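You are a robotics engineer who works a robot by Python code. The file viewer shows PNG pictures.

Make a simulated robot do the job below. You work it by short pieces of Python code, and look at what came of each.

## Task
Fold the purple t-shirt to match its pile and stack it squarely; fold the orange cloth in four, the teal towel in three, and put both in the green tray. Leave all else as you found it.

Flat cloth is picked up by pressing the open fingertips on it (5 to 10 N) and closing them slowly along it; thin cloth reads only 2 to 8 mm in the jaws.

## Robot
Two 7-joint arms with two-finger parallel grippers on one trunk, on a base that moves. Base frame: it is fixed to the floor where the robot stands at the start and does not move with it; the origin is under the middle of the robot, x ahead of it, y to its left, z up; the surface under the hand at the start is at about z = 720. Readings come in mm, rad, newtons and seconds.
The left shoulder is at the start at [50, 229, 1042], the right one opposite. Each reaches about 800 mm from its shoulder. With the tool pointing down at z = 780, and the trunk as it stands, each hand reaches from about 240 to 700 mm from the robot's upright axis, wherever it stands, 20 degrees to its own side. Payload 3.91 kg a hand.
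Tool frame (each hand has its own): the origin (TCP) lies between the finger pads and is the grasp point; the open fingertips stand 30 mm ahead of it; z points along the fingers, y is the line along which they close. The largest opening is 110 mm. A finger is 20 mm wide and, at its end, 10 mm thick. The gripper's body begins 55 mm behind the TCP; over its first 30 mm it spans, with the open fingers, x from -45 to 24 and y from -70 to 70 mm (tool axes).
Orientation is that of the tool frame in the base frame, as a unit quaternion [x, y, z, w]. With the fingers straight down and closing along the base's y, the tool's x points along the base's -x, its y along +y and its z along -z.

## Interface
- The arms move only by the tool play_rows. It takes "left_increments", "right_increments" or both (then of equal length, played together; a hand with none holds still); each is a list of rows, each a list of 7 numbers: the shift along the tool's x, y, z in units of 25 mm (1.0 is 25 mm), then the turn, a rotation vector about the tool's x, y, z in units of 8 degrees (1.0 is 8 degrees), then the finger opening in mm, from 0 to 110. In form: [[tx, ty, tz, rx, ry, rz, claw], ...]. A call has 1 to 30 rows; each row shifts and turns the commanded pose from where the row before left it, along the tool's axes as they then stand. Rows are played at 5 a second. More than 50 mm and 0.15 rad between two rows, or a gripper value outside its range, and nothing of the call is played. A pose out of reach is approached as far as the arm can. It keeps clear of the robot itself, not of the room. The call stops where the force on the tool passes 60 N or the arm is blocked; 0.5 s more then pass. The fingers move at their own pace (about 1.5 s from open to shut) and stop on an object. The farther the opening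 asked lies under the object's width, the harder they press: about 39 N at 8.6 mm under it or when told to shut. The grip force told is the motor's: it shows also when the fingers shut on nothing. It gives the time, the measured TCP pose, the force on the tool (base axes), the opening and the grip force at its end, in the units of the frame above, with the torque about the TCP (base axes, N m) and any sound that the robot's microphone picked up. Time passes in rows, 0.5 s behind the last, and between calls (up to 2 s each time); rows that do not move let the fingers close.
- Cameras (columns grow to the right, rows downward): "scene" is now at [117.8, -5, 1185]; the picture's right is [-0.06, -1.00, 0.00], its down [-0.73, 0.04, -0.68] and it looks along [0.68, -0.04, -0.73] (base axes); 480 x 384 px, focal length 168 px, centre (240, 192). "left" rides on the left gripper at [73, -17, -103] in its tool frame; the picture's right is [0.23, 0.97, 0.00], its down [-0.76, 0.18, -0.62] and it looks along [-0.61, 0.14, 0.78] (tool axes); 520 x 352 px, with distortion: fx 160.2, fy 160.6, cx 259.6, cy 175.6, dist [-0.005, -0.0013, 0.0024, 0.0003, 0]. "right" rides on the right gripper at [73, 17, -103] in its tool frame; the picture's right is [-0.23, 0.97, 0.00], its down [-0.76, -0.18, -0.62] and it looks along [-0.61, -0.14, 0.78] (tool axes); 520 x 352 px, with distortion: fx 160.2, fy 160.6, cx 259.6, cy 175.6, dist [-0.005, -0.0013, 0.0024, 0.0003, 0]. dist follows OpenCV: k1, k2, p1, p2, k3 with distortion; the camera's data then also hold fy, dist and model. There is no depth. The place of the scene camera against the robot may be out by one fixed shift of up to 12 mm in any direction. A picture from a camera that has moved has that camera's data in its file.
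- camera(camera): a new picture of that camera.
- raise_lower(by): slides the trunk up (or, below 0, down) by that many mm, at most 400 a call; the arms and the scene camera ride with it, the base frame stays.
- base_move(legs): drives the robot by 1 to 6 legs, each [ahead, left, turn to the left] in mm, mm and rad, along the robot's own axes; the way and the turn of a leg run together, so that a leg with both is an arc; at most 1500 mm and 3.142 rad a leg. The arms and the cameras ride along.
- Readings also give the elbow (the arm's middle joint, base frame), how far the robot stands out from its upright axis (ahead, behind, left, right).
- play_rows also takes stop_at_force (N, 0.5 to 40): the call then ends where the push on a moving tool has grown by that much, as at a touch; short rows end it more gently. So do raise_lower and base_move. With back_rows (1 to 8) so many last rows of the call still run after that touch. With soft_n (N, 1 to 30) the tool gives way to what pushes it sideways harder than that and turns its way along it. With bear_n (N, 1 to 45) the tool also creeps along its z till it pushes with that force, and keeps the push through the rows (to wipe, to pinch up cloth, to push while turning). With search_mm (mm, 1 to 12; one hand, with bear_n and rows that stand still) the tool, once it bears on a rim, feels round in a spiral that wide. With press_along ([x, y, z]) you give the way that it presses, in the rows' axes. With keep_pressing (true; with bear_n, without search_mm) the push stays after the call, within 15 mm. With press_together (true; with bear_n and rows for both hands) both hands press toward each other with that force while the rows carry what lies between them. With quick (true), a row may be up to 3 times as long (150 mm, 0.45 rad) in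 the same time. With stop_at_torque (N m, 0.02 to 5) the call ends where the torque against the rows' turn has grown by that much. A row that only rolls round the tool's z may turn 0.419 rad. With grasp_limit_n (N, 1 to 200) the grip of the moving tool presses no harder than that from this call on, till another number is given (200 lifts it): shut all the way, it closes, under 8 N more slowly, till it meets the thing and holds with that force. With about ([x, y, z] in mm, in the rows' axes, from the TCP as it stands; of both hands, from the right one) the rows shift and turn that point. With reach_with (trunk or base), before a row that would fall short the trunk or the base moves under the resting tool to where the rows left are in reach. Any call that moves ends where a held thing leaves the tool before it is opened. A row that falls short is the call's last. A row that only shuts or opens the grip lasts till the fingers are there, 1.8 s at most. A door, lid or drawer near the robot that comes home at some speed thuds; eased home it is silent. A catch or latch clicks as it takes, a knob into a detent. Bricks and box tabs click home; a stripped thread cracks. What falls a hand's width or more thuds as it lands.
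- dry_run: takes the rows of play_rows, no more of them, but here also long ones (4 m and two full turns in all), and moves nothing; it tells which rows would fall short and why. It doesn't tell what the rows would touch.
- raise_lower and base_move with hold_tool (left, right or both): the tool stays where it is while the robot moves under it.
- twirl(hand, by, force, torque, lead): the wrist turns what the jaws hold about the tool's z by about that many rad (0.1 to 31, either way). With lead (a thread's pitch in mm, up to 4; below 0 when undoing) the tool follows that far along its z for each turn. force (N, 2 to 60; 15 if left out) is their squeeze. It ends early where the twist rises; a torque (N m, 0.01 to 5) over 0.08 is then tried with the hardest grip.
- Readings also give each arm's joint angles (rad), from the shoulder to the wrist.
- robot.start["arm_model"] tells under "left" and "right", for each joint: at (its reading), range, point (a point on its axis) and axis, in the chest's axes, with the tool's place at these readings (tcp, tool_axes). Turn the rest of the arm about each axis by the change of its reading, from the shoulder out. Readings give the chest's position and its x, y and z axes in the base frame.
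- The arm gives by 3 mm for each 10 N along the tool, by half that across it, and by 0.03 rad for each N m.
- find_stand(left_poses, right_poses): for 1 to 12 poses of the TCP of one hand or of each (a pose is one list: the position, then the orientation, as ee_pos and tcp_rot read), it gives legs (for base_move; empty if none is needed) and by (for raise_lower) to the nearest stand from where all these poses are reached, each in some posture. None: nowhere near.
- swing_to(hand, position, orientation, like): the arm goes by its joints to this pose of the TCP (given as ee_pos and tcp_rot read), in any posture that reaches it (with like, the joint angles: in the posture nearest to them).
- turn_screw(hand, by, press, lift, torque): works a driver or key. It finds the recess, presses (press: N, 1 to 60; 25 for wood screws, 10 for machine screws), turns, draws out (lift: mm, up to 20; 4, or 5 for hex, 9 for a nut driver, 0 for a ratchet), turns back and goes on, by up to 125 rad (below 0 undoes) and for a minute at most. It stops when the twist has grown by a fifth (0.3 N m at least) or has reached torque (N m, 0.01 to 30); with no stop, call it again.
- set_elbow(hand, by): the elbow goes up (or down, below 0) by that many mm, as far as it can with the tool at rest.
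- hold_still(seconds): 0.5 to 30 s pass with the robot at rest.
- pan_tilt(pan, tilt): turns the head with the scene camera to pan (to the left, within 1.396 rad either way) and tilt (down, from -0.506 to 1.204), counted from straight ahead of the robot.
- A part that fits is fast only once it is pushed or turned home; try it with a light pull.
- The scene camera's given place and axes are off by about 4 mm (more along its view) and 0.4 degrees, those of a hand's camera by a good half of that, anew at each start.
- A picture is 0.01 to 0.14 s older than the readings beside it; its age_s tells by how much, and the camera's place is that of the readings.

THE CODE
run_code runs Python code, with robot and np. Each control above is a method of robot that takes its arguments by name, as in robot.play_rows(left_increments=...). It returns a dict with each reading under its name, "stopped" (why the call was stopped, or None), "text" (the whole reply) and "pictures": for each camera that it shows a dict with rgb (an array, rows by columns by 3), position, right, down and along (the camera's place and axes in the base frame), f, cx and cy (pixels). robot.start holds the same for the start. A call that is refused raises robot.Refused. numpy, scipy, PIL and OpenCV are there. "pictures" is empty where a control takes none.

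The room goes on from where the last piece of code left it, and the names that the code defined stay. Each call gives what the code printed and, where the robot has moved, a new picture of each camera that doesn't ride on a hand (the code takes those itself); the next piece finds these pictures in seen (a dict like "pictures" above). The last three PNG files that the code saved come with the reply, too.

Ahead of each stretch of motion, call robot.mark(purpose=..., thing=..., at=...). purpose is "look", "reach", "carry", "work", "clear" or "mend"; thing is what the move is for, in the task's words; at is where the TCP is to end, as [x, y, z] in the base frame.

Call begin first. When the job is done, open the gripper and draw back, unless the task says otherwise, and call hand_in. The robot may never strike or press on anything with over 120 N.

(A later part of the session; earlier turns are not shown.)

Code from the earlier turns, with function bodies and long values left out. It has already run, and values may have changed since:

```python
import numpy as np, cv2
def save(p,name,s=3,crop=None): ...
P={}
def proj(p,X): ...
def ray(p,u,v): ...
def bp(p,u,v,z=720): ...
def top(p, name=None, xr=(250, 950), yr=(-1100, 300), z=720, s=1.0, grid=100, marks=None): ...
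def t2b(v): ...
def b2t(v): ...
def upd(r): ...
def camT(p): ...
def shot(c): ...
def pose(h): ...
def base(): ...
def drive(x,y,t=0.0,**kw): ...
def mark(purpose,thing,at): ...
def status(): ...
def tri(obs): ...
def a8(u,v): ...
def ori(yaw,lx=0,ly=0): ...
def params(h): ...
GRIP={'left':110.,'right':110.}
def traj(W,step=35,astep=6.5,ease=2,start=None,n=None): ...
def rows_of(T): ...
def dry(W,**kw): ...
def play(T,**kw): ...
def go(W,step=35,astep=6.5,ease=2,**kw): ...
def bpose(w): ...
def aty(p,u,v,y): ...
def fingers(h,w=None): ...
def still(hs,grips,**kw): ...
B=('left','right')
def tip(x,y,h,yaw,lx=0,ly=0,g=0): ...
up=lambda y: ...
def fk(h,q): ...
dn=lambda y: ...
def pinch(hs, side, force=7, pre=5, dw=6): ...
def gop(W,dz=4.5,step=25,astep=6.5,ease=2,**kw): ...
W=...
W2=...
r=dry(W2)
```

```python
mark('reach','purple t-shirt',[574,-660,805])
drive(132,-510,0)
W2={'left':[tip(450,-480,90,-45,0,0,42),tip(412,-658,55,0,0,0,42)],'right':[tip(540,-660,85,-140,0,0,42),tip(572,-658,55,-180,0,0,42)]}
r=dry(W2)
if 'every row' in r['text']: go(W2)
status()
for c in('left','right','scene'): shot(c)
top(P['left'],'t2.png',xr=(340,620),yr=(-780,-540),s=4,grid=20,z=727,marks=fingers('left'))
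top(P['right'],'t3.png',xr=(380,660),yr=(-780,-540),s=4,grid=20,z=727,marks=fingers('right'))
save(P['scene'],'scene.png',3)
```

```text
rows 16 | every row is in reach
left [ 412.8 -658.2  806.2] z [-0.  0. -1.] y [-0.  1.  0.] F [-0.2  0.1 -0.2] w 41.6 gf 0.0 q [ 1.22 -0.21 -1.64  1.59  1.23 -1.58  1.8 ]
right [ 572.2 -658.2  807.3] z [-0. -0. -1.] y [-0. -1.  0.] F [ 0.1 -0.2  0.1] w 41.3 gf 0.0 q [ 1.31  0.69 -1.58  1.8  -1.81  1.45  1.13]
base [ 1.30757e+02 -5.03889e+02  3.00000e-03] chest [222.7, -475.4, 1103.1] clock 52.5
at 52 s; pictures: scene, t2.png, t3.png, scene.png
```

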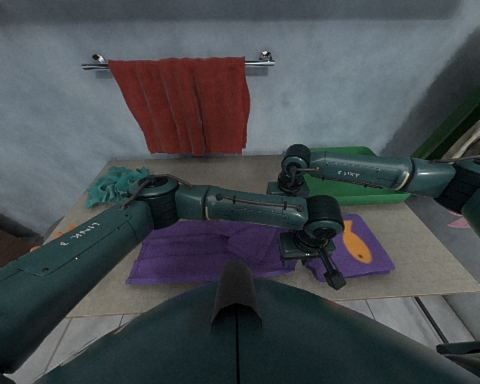

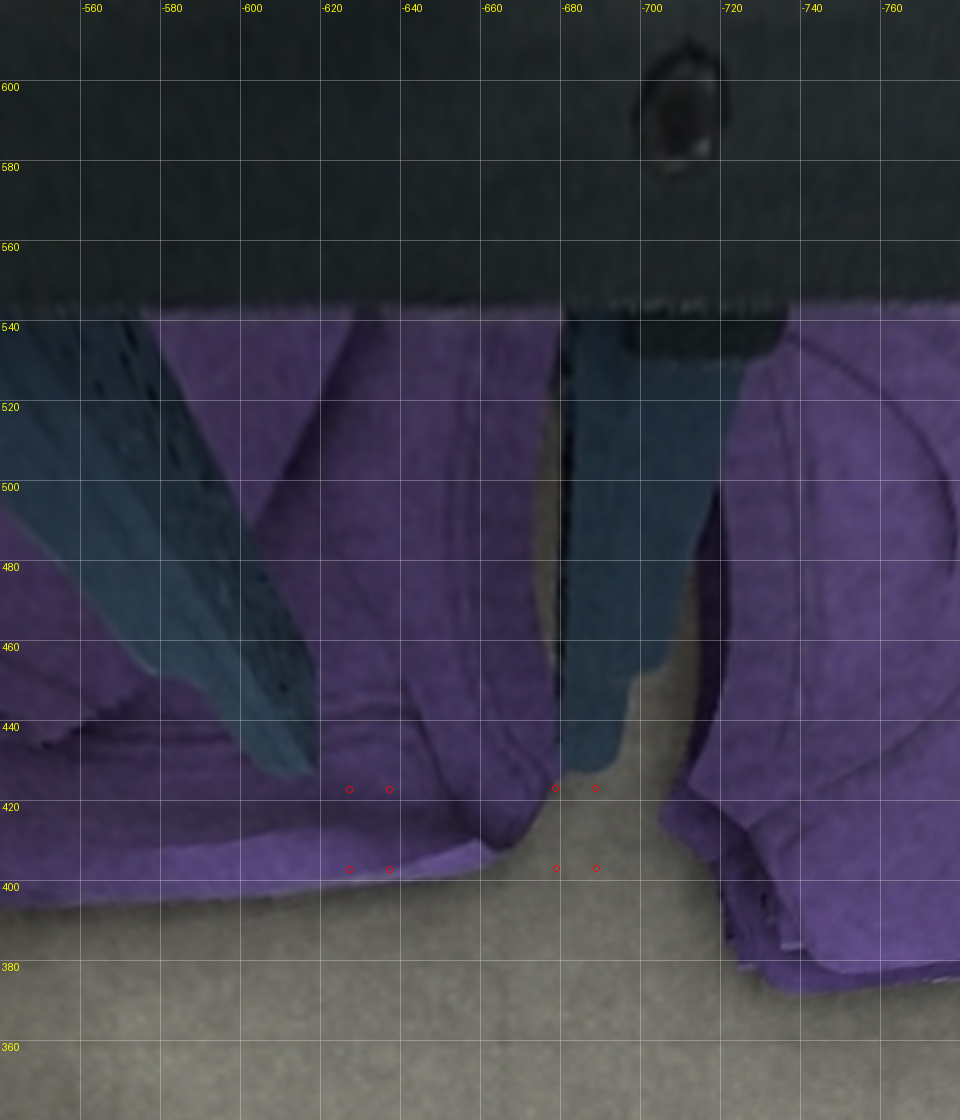

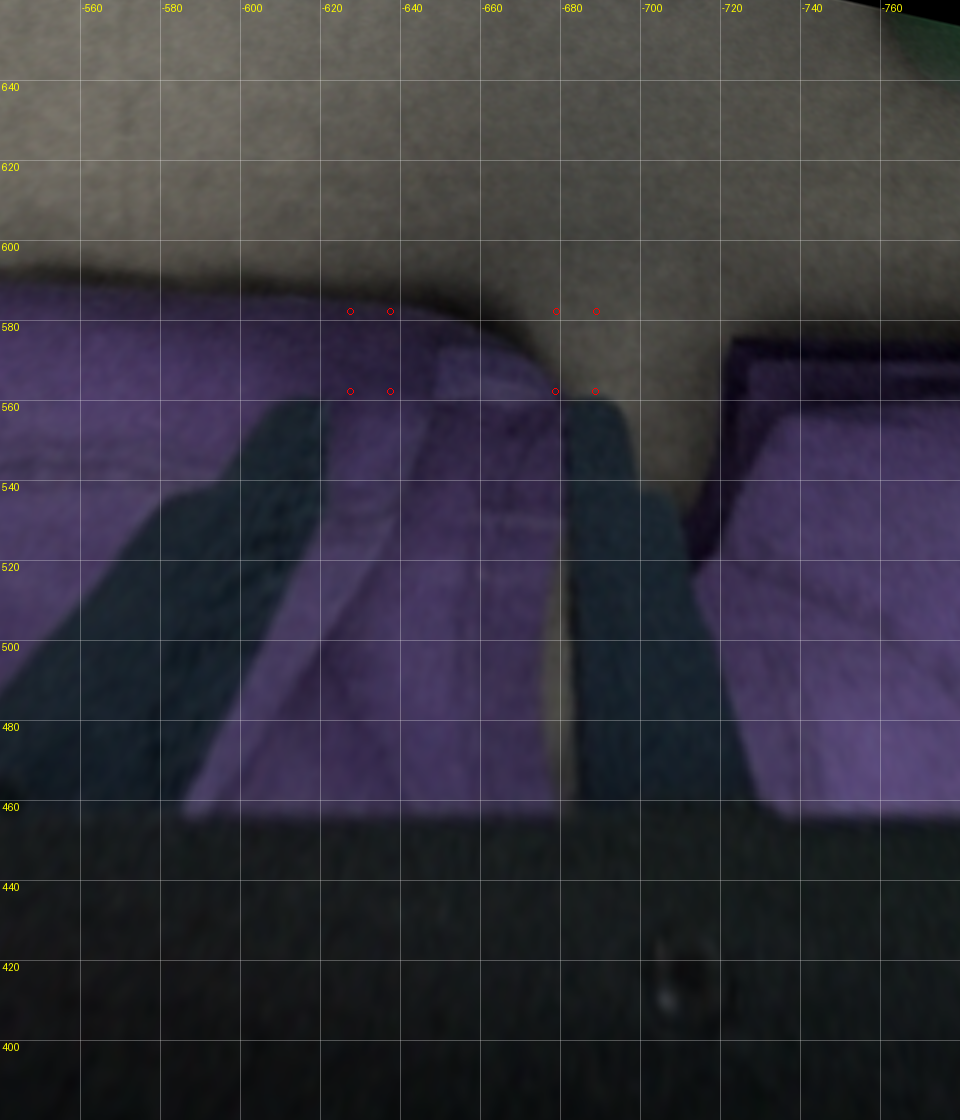

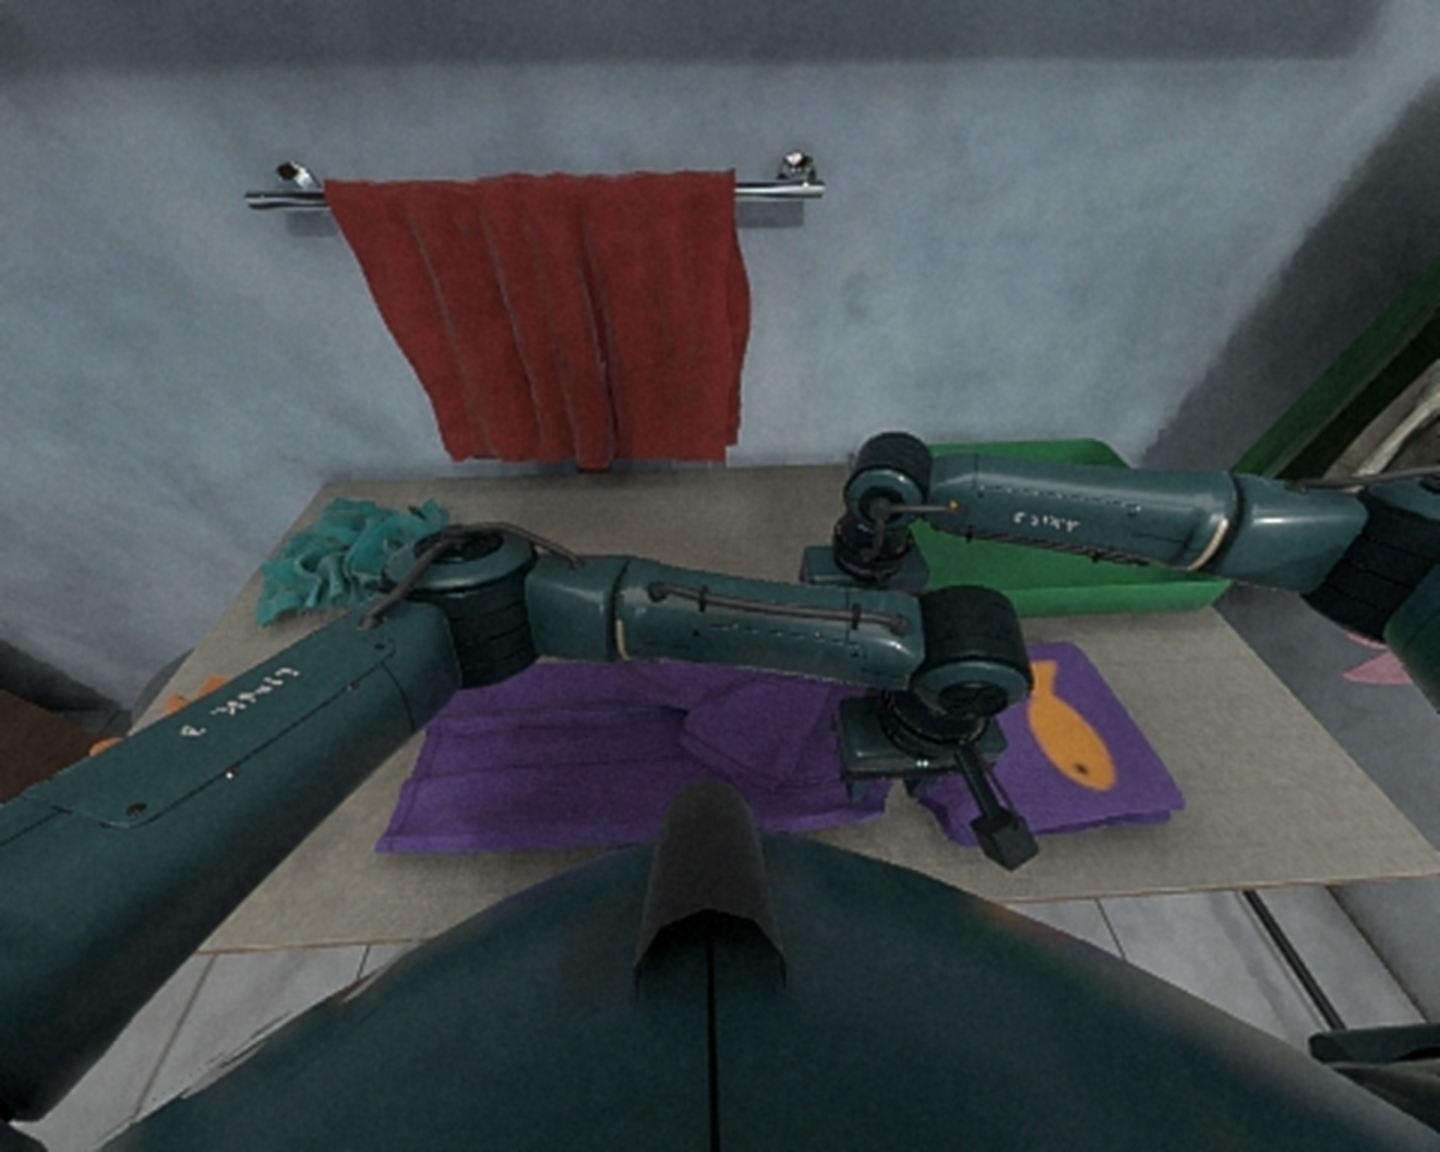

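```python
W={'left':[tip(418,-659,14,0,0,0,52)],'right':[tip(568,-660,14,-180,0,0,52)]}
r=dry(W)
if 'every row' in r['text']:
    go(W,step=20,ease=1)
    pinch(B,{'left':1,'right':-1},force=8,pre=6); status()
    for c in('left','right'): shot(c); save(P[c],c+'.png',4,(130,40,390,240))
```

```text
rows 4 | every row is in reach
left [ 416.6 -637.4  754.1] z [ 0.   -0.01 -1.  ] y [ 0.    1.   -0.01] F [-0.4 -3.6  7.5] w 4.4 gf 10.7 q [ 1.14 -0.13 -1.72  1.59  1.13 -1.49  1.76]
right [ 568.3 -636.7  754.1] z [ 0.  0. -1.] y [ 0. -1. -0.] F [-1.3 -4.4  9.2] w 4.2 gf 11.4 q [ 1.21  0.61 -1.62  1.72 -1.9   1.37  1.15]
base [ 1.30739e+02 -5.03987e+02  3.00000e-03] chest [222.1, -476.0, 1103.4] clock 57.2
at 57 s; pictures: scene, left.png, right.png
```

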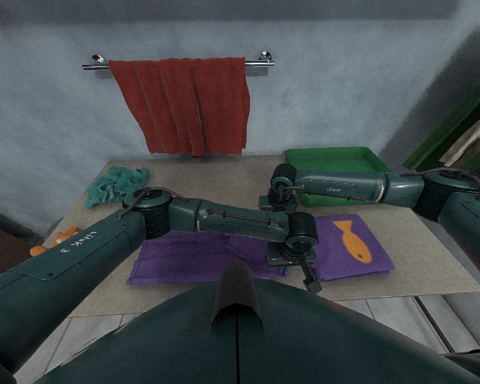

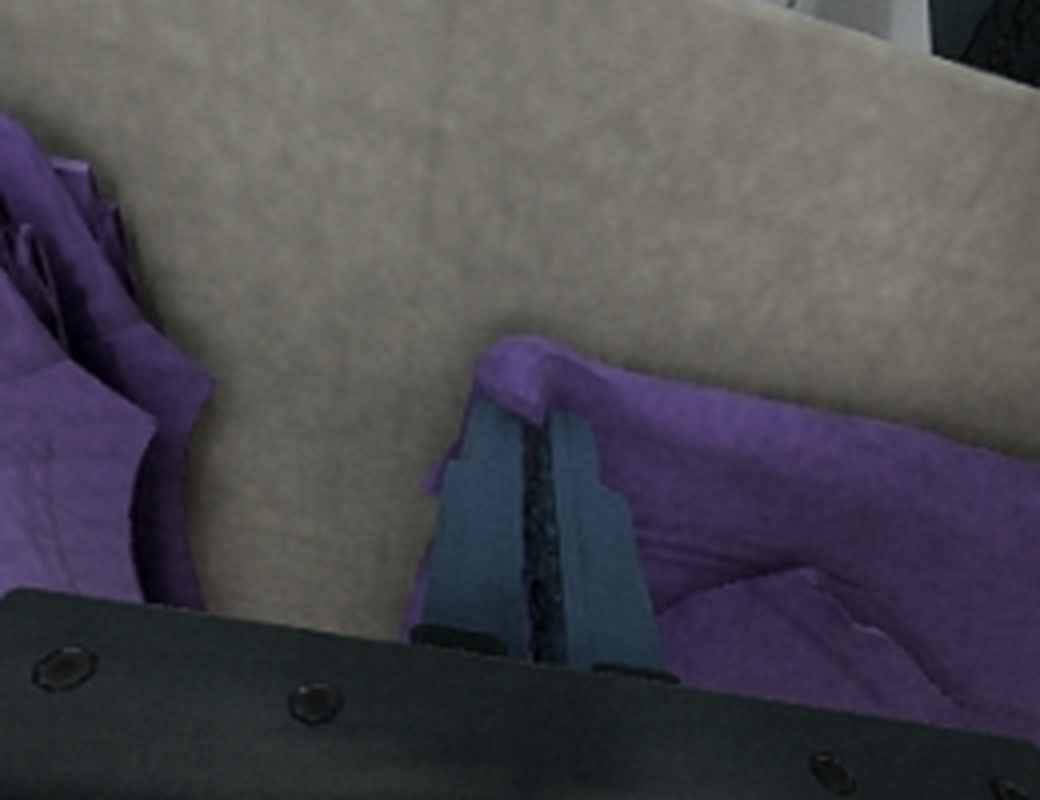

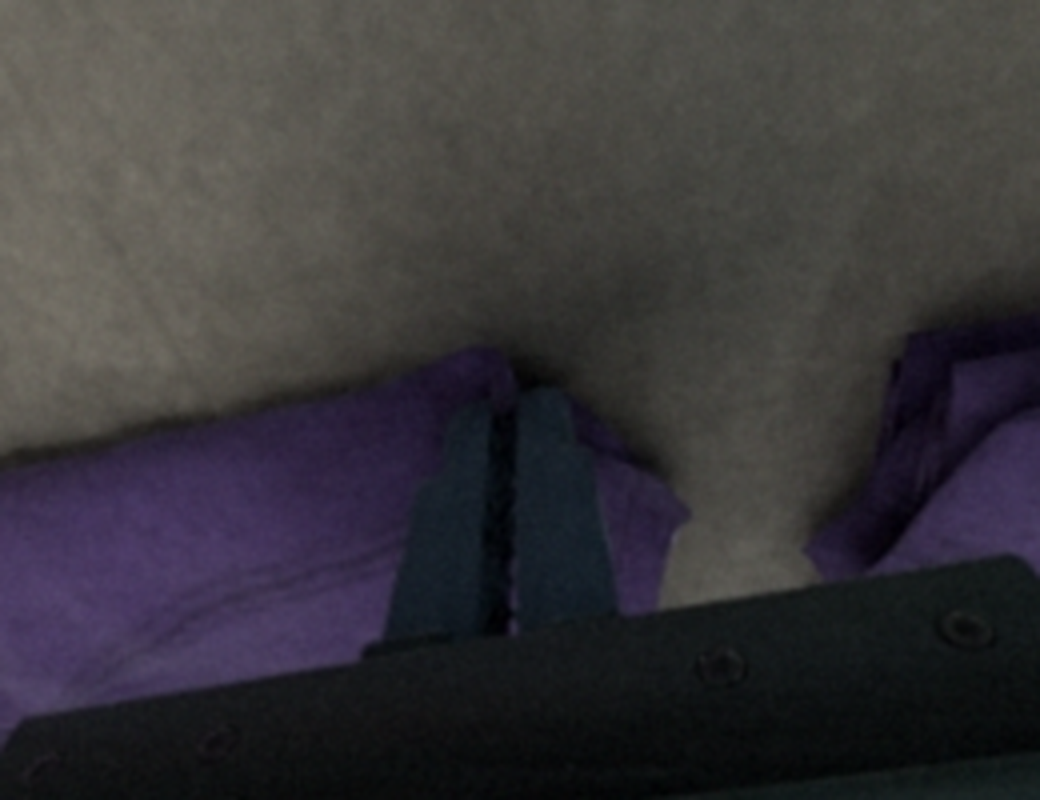

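```python
xl,xr=417,569
f=lambda x,yaw:[tip(x,-622,55,yaw,0,0),tip(x,-585,112,yaw,0,-3),tip(x,-535,150,yaw,0,-6)]
W={'left':f(xl,0),'right':f(xr,-180)}
r=dry(W,step=25)
if 'every row' in r['text']:
    mark('work','purple t-shirt',[417,-235,772])
    gop(W); status()
    for c in('left','right'): shot(c); save(P[c],c+'.png',2)
```

```text
rows 10 | every row is in reach
left [ 417.6 -530.6  904. ] z [-0.   -0.09 -1.  ] y [-0.    1.   -0.09] F [ 0.2 -0.  -0.1] w 3.8 gf 8.4 q [ 1.33  0.23 -1.4   2.13  1.4  -1.7   1.85]
right [ 568.6 -531.1  903. ] z [-0.   -0.11 -0.99] y [-0.01 -0.99  0.11] F [-0.3 -0.2 -0.1] w 4.0 gf 10.9 q [ 1.48  0.27 -1.49  1.63 -1.68  1.74  1.36]
base [ 1.30739e+02 -5.03987e+02  3.00000e-03] chest [222.9, -475.5, 1101.9] clock 59.6
at 60 s; pictures: scene, left.png, right.png
```

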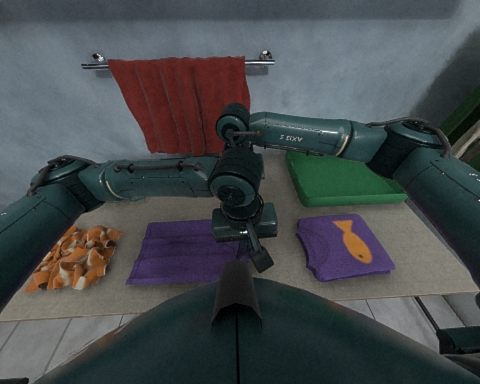

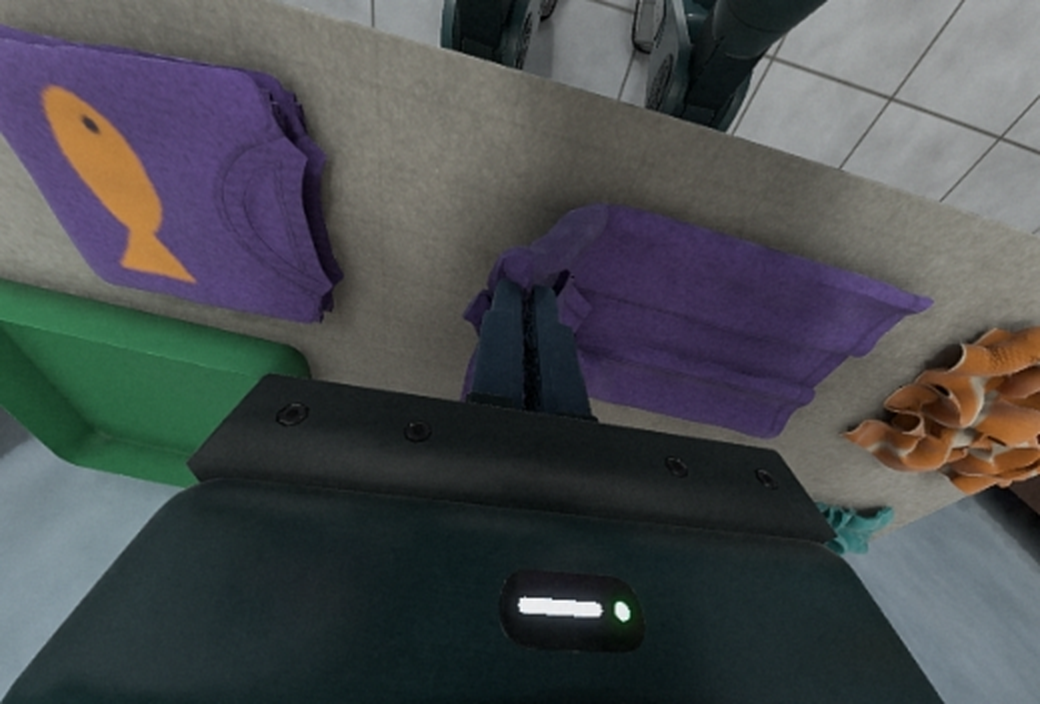

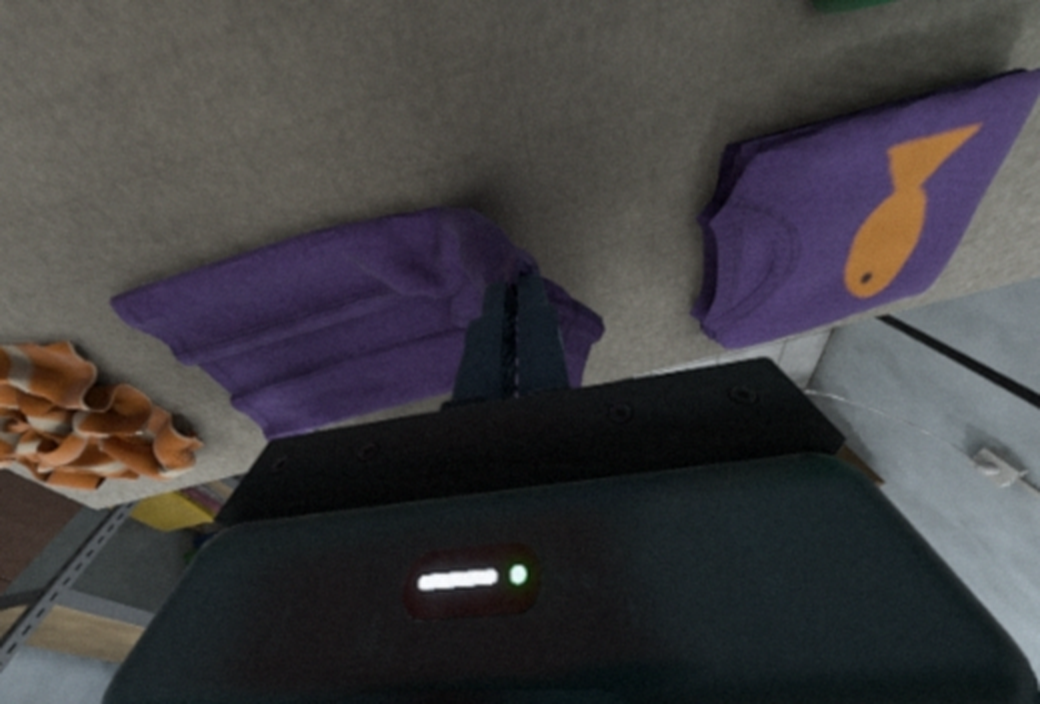

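```python
P4=dict(P)
drive(132,-322,0); status()
f=lambda x,yaw:[tip(x,-300,112,yaw,0,-22),tip(x,-265,62,yaw,0,-32),tip(x,-248,24,yaw,0,-36)]
W={'left':f(xl,0),'right':f(xr,-180)}
r=dry(W,step=22)
for c in('left','right'): shot(c); save(P[c],c+'.png',2)
```

```text
left [ 419.2 -355.1  903.2] z [-0.   -0.09 -1.  ] y [-0.    1.   -0.09] F [-0.1  0.  -0.1] w 3.8 gf 8.4 q [ 1.32  0.23 -1.4   2.12  1.4  -1.7   1.85]
right [ 569.9 -355.2  903. ] z [-0.   -0.1  -0.99] y [-0.01 -0.99  0.1 ] F [-0.2 -0.1 -0.3] w 4.0 gf 10.1 q [ 1.48  0.27 -1.49  1.63 -1.68  1.74  1.36]
base [ 1.33951e+02 -3.32944e+02  3.00000e-03] chest [192.4, -302.8, 1102.1] clock 62.1
rows 11 | right hand would fall short: row 9, 10, 11 (row 9: joint 2, 6 at its end (1 is at the shoulder); short by 21.0 mm and 0.035 rad; no clear posture reaches the last pose from here; it does with the base 0.0 mm ahead and 100.0 to the left; it does with the tool turned by [0.524, 0.087, 0.0] rad about the base axes; with reach_with the robot looks for a place from which the rows are in reach)
at 63 s; pictures: scene, left.png, right.png
```

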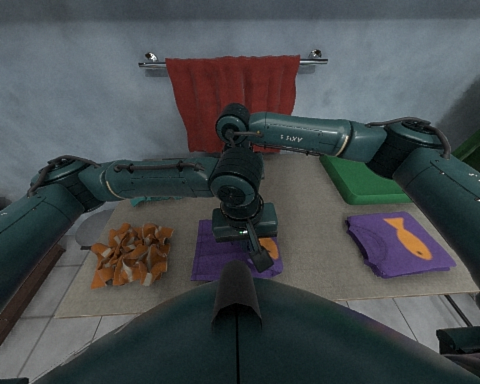

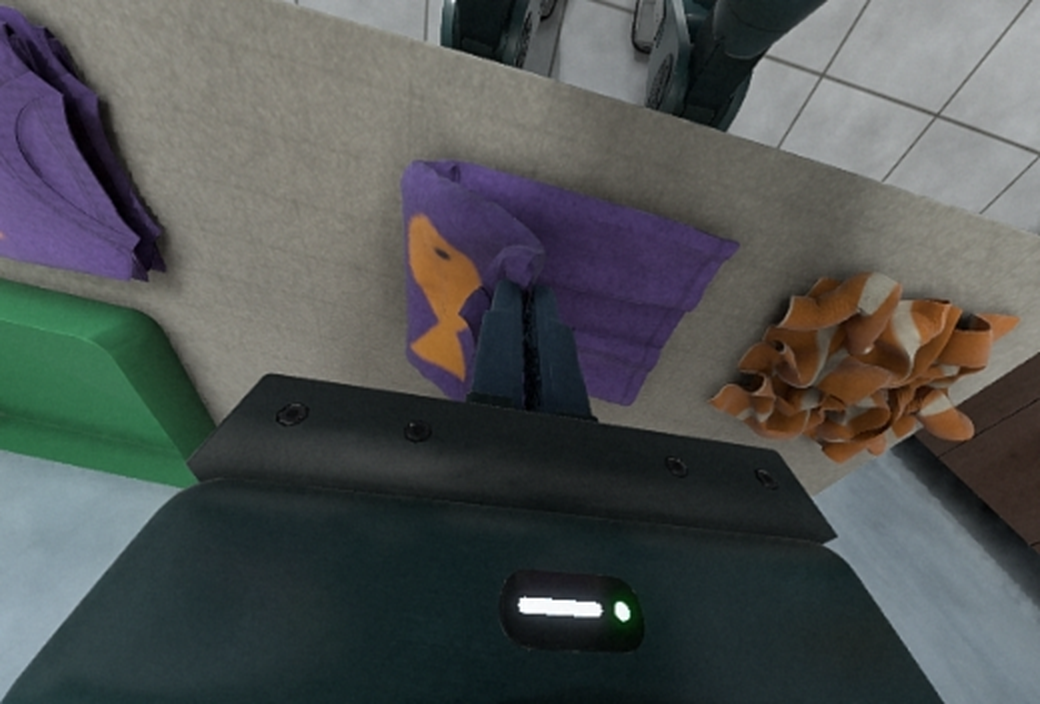

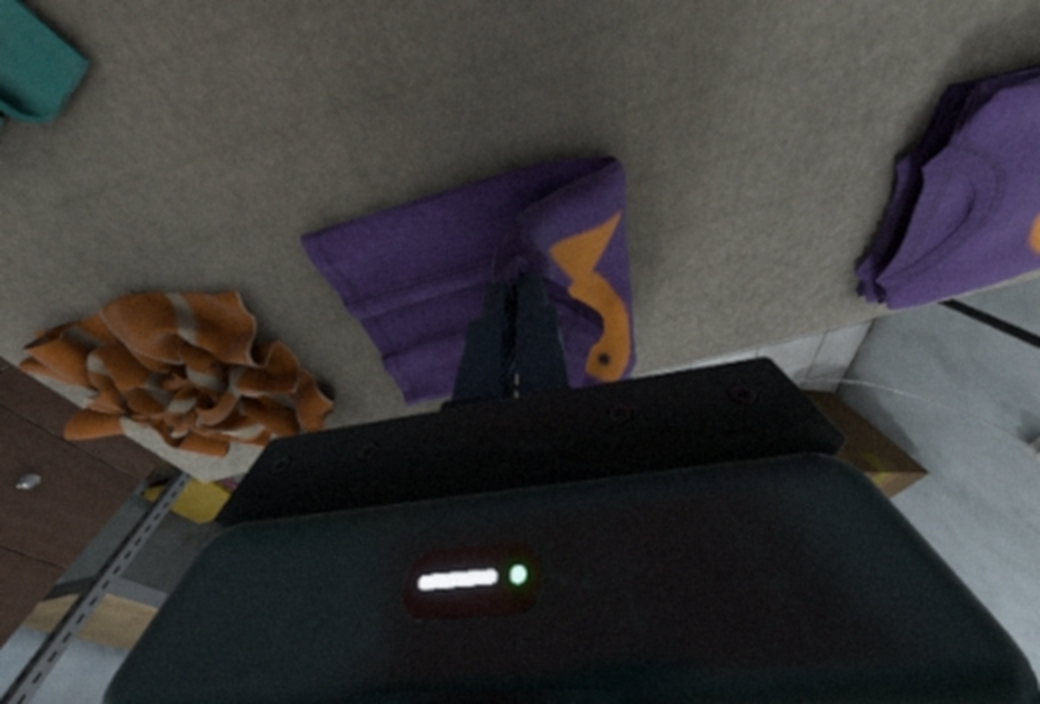

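```python
for L in(28,24,20):
    f=lambda x,yaw:[tip(x,-300,112,yaw,0,-L*.5),tip(x,-265,62,yaw,0,-L*.85),tip(x,-248,24,yaw,0,-L)]
    print(L);r=dry({'left':f(xl,0),'right':f(xr,-180)},step=22)
print(bp(P['left'],739/2,241/2,725),bp(P['left'],632/2,404/2,725),bp(P['right'],303/2,237/2,725),bp(P['right'],406/2,402/2,725))
```

```text
28
rows 11 | right hand would fall short: row 10, 11 (row 10: joint 2 at its end (1 is at the shoulder); short by 4.0 mm and 0.0 rad; the last pose is in reach with the trunk moved by -150.0 mm; with reach_with the robot looks for a place from which the rows are in reach)
24
rows 11 | every row is in reach
20
rows 11 | every row is in reach
[ 395.08495814 -188.23411728  725.        ] [ 599.04185912 -187.56137556  725.        ] [ 597.11641549 -197.3576776   725.        ] [ 394.97552128 -191.58553566  725.        ]
at 63 s; pictures: scene
```

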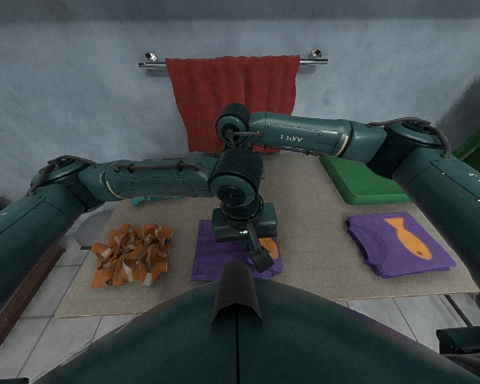

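```python
L=24
f=lambda x,yaw:[tip(x,-298,112,yaw,0,-L*.5),tip(x,-262,62,yaw,0,-L*.85),tip(x,-245,24,yaw,0,-L)]
W={'left':f(419,0),'right':f(572,-180)}
r=dry(W,step=22)
go(W,step=22); status()
for c in('left','right','scene'): shot(c)
for c in('left','right'): save(P[c],c+'.png',2.5)
save(P['scene'],'scene.png',6,(150,170,330,300))
```

```text
rows 11 | every row is in reach
left [ 419.1 -232.1  773.9] z [ 0.   -0.41 -0.91] y [-0.01  0.91 -0.41] F [-0.  -0.2  0.5] w 3.8 gf 8.9 q [ 0.9   0.93 -1.48  2.3   1.07 -1.09  1.35]
right [ 571.5 -232.3  773.3] z [ 0.01 -0.41 -0.91] y [ 0.01 -0.91  0.41] F [-0.1 -0.3  0.5] w 4.0 gf 10.4 q [ 1.3  -0.41 -1.78  0.76 -1.82  1.71  1.22]
base [ 1.33925e+02 -3.32532e+02  3.00000e-03] chest [192.4, -302.4, 1102.1] clock 65.7
at 66 s; pictures: scene, left.png, right.png, scene.png
```

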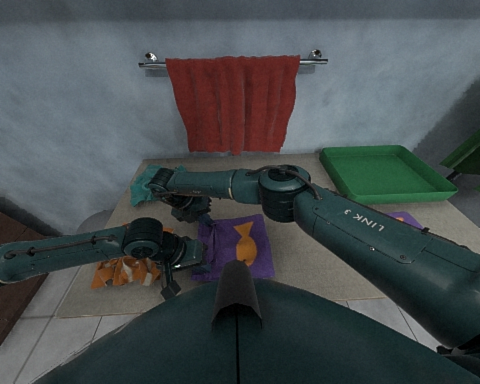

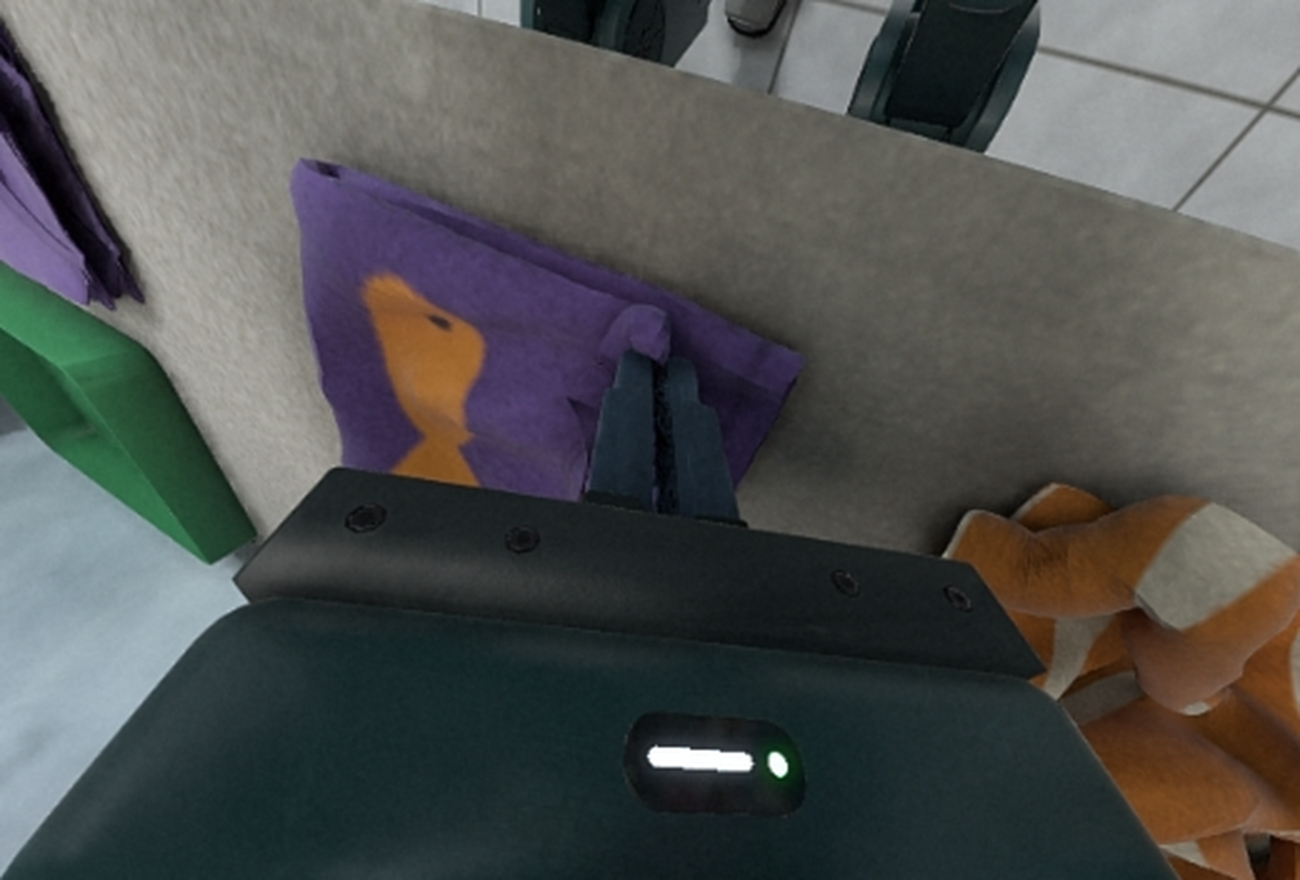

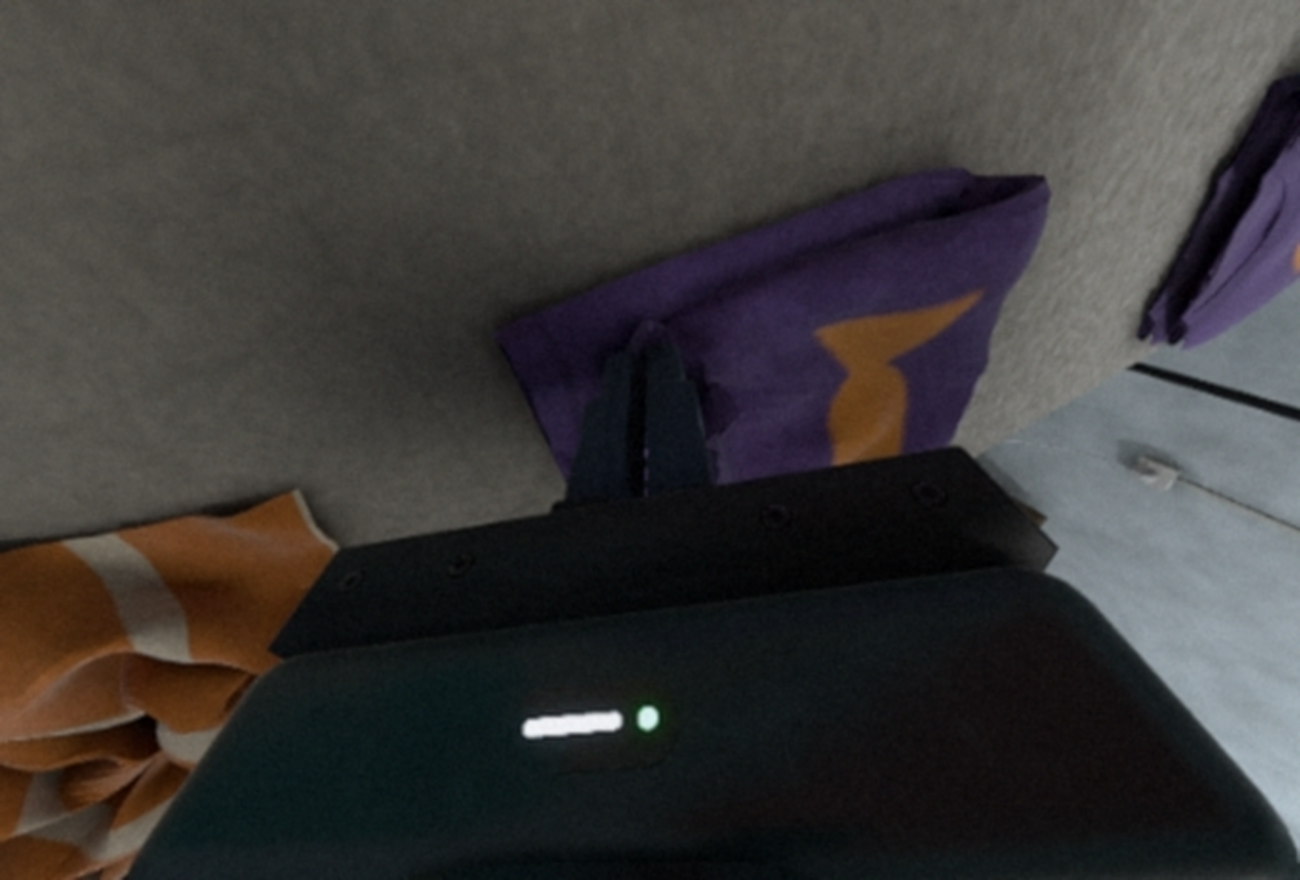

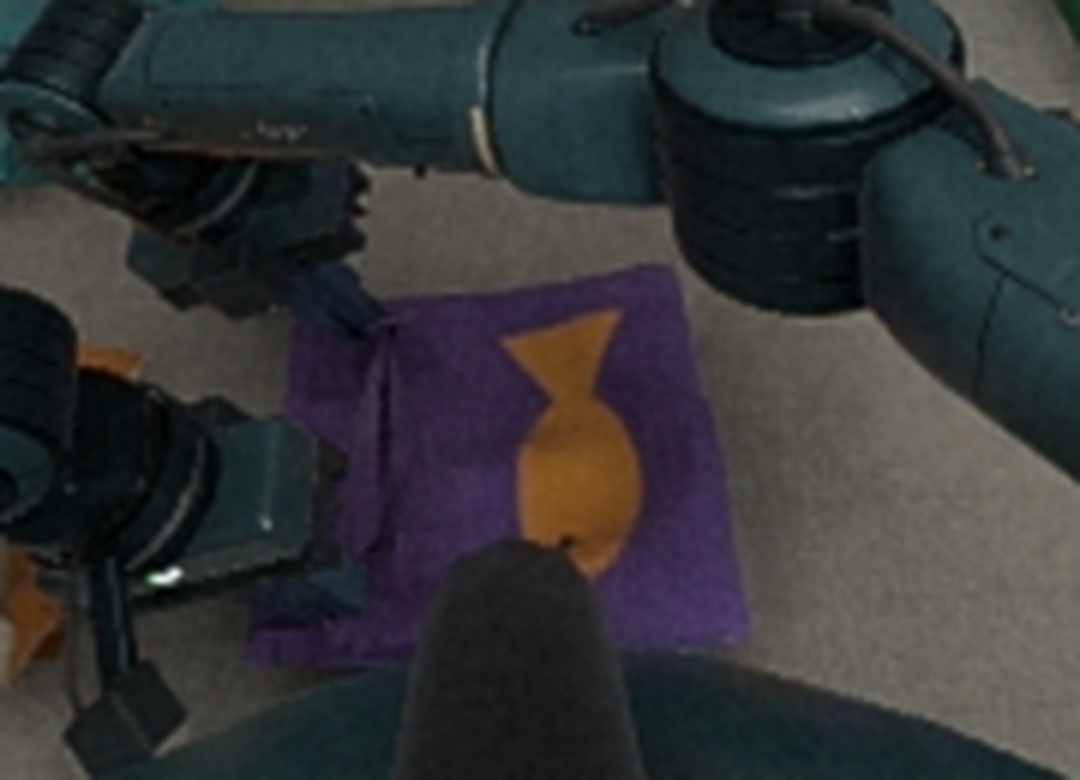

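```python
f=lambda x,yaw:[tip(x,-232,24,yaw,0,-21,26),tip(x,-205,23,yaw,0,-12,34),tip(x,-185,34,yaw,0,-5,40),tip(x,-190,80,yaw,0,0,50)]
W={'left':f(419,0),'right':f(572,-180)}
r=dry(W,step=13)
if 'every row' in r['text']:
    mark('clear','purple t-shirt',[419,-190,832])
    go(W,step=13); status()
for c in('left','right','scene'): shot(c)
for c in('left','right'): save(P[c],c+'.png',2.5)
save(P['scene'],'scene.png',6,(150,170,330,300))
```

```text
rows 10 | every row is in reach
left [ 418.2 -190.   831.7] z [ 0.  0. -1.] y [0. 1. 0.] F [-0.2  0.1  0. ] w 50.8 gf 0.1 q [ 1.14  0.81 -1.47  2.39  1.21 -1.64  1.54]
right [ 572.5 -189.9  831.5] z [-0. -0. -1.] y [-0.01 -1.    0.  ] F [-0.2 -0.3  0.4] w 50.8 gf 0.0 q [ 1.35 -0.22 -1.54  1.09 -1.8   1.54  1.32]
base [ 1.33925e+02 -3.32532e+02  3.00000e-03] chest [192.4, -302.3, 1102.1] clock 68.2
at 68 s; pictures: scene, left.png, right.png, scene.png
```

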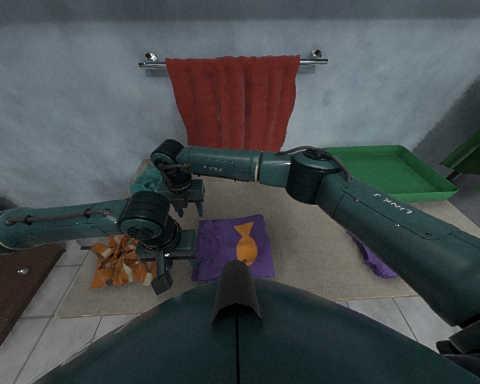

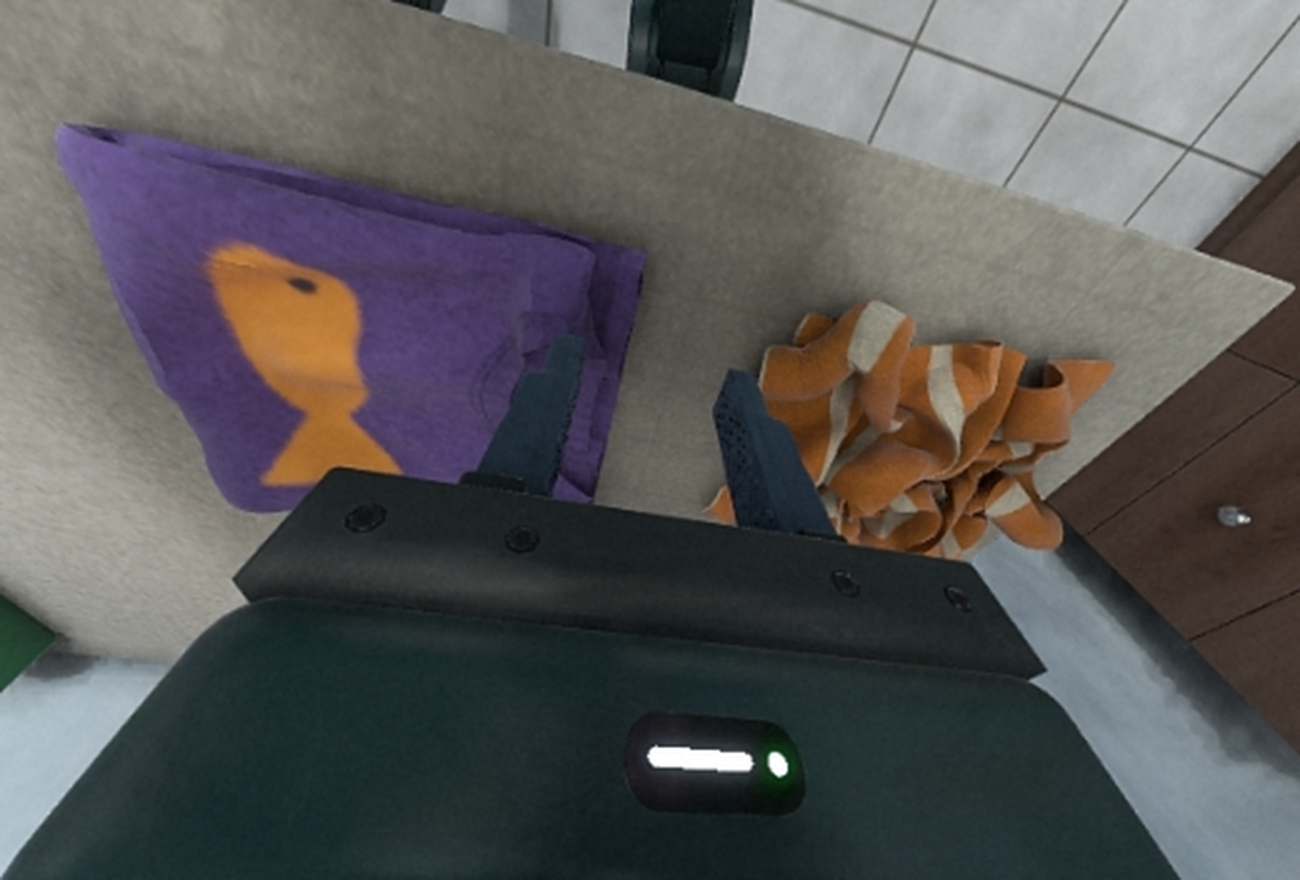

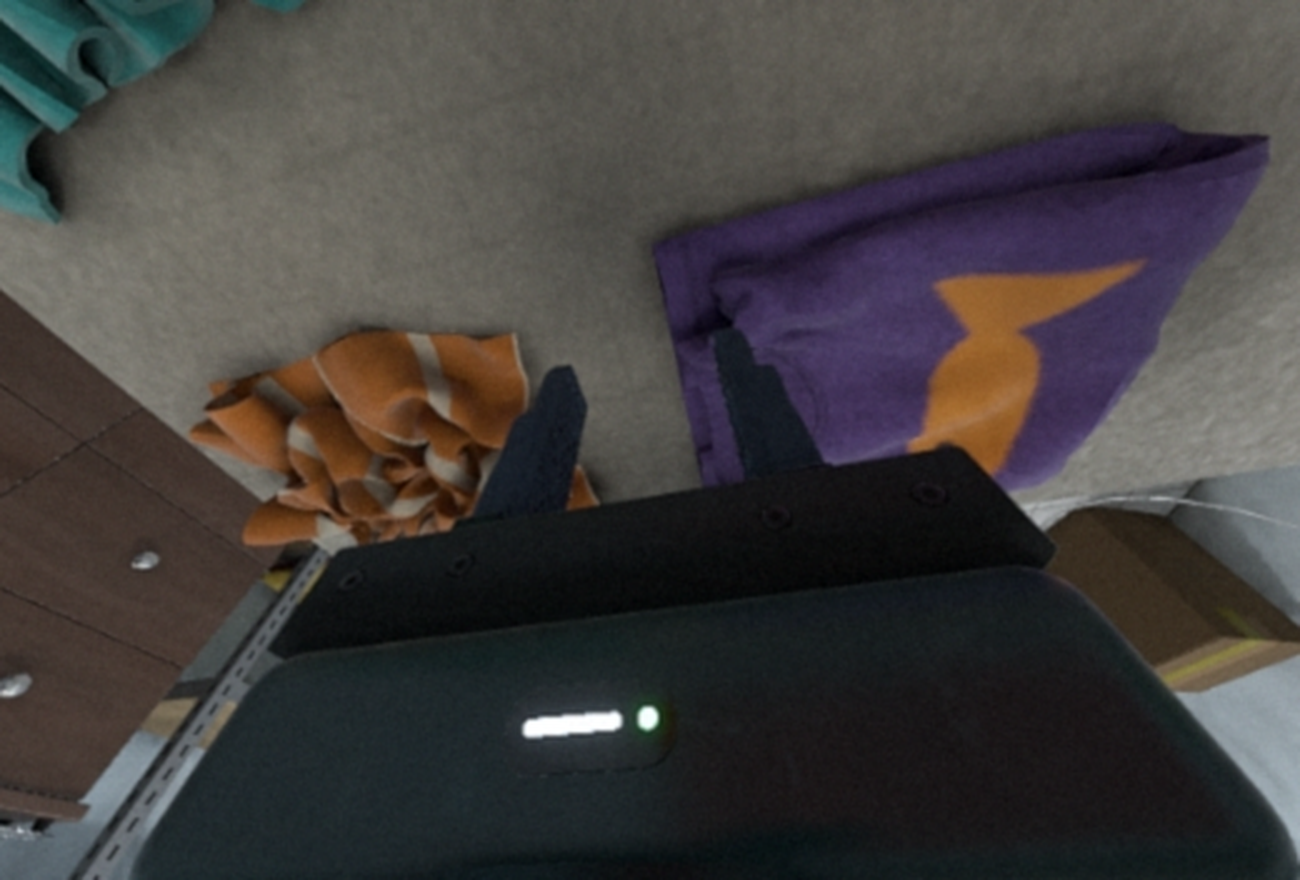

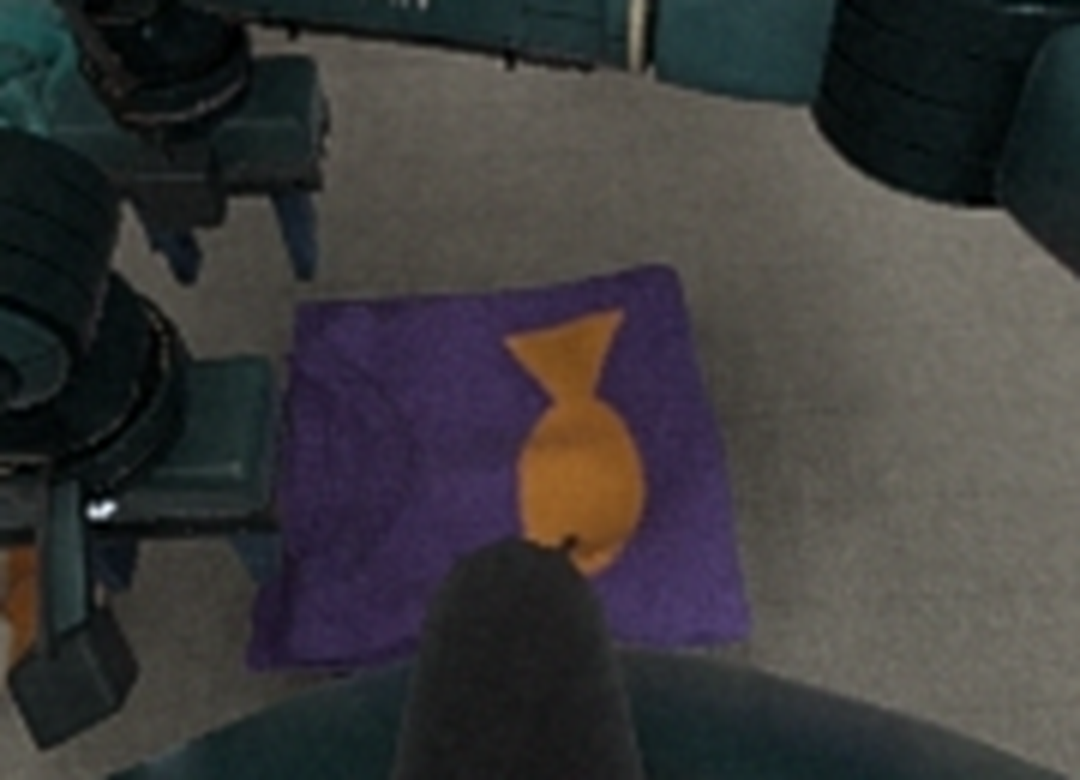

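```python
P5=dict(P)
l,r_,s=P5['left'],P5['right'],P5['scene']
def s6(u,v): return (150+u/6,170+v/6)
print('tail tip R',tri([(l,261/2.5,486/2.5),(r_,1146/2.5,260/2.5),(s,*s6(625,310))]))
print('tail tip L',tri([(l,403/2.5,476/2.5),(r_,934/2.5,283/2.5),(s,*s6(503,338))]))
print('eye',tri([(l,303/2.5,285/2.5),(s,*s6(569,543))]))
print('far right',tri([(l,232/2.5,505/2.5),(r_,1268/2.5,140/2.5),(s,*s6(672,266))]))
print('near right',tri([(l,58/2.5,128/2.5),(s,*s6(750,637))]))
print('near left',bp(l,645/2.5,252/2.5,726),bp(s,*s6(248,666),726),'far left',bp(r_,654/2.5,246/2.5,726),bp(s,*s6(297,302),726))
l4,r4=P4['left'],P4['right']
print('PILE eye',tri([(l4,91/2,123/2),(r4,866/2,278/2)]))
print('tail R',tri([(l4,121/2,266/2),(r4,982/2,124/2)]),'tail L',tri([(l4,196/2,282/2),(r4,888/2,149/2)]))
print('neck near',tri([(l4,308/2,157/2),(r4,700/2,318/2)]),'neck far',tri([(l4,331/2,284/2),(r4,707/2,221/2)]))
top(l,'t1.png',xr=(350,650),yr=(-500,-150),s=3,grid=25,z=735)
top(l4,'t2.png',xr=(330,630),yr=(-1010,-660),s=3,grid=25,z=750)
top(r4,'t3.png',xr=(330,630),yr=(-1010,-660),s=3,grid=25,z=750)
```

```text
tail tip R (array([ 559.4, -396.3,  765.6]), [[-2.0, -1.6], [3.7, -2.2], [-1.2, 0.0]])
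tail tip L (array([ 558.7, -326.9,  743. ]), [[-2.0, -1.1], [1.9, -1.9], [-1.3, 0.1]])
eye (array([ 445.9, -361.4,  730.3]), [[-0.0, -0.1], [-0.0, -0.0]])
far right (array([ 592.8, -428.9,  757.9]), [[-1.2, -1.3], [4.9, -2.7], [-0.9, 0.1]])
near right (array([ 398.2, -444.7,  728.1]), [[-0.1, -0.5], [-0.0, -0.2]])
near left [ 394.41231651 -197.24452819  726.        ] [ 398.21999402 -206.48603889  726.        ] far left [ 599.41252655 -200.30071646  726.        ] [ 600.86971187 -207.03245248  726.        ]
PILE eye (array([ 427.6, -868.1,  751.3]), [[0.6, 0.0], [0.4, 0.1]])
tail R (array([ 549.6, -901.6,  755.5]), [[0.6, -0.1], [0.8, -0.1]]) tail L (array([ 548.6, -832.6,  754.3]), [[0.4, -0.1], [0.6, -0.0]])
neck near (array([ 416.5, -714.2,  736. ]), [[1.1, 0.1], [0.8, 0.1]]) neck far (array([ 523. , -706.6,  740.5]), [[1.1, -0.0], [1.2, -0.1]])
at 68 s; pictures: t1.png, t2.png, t3.png
```

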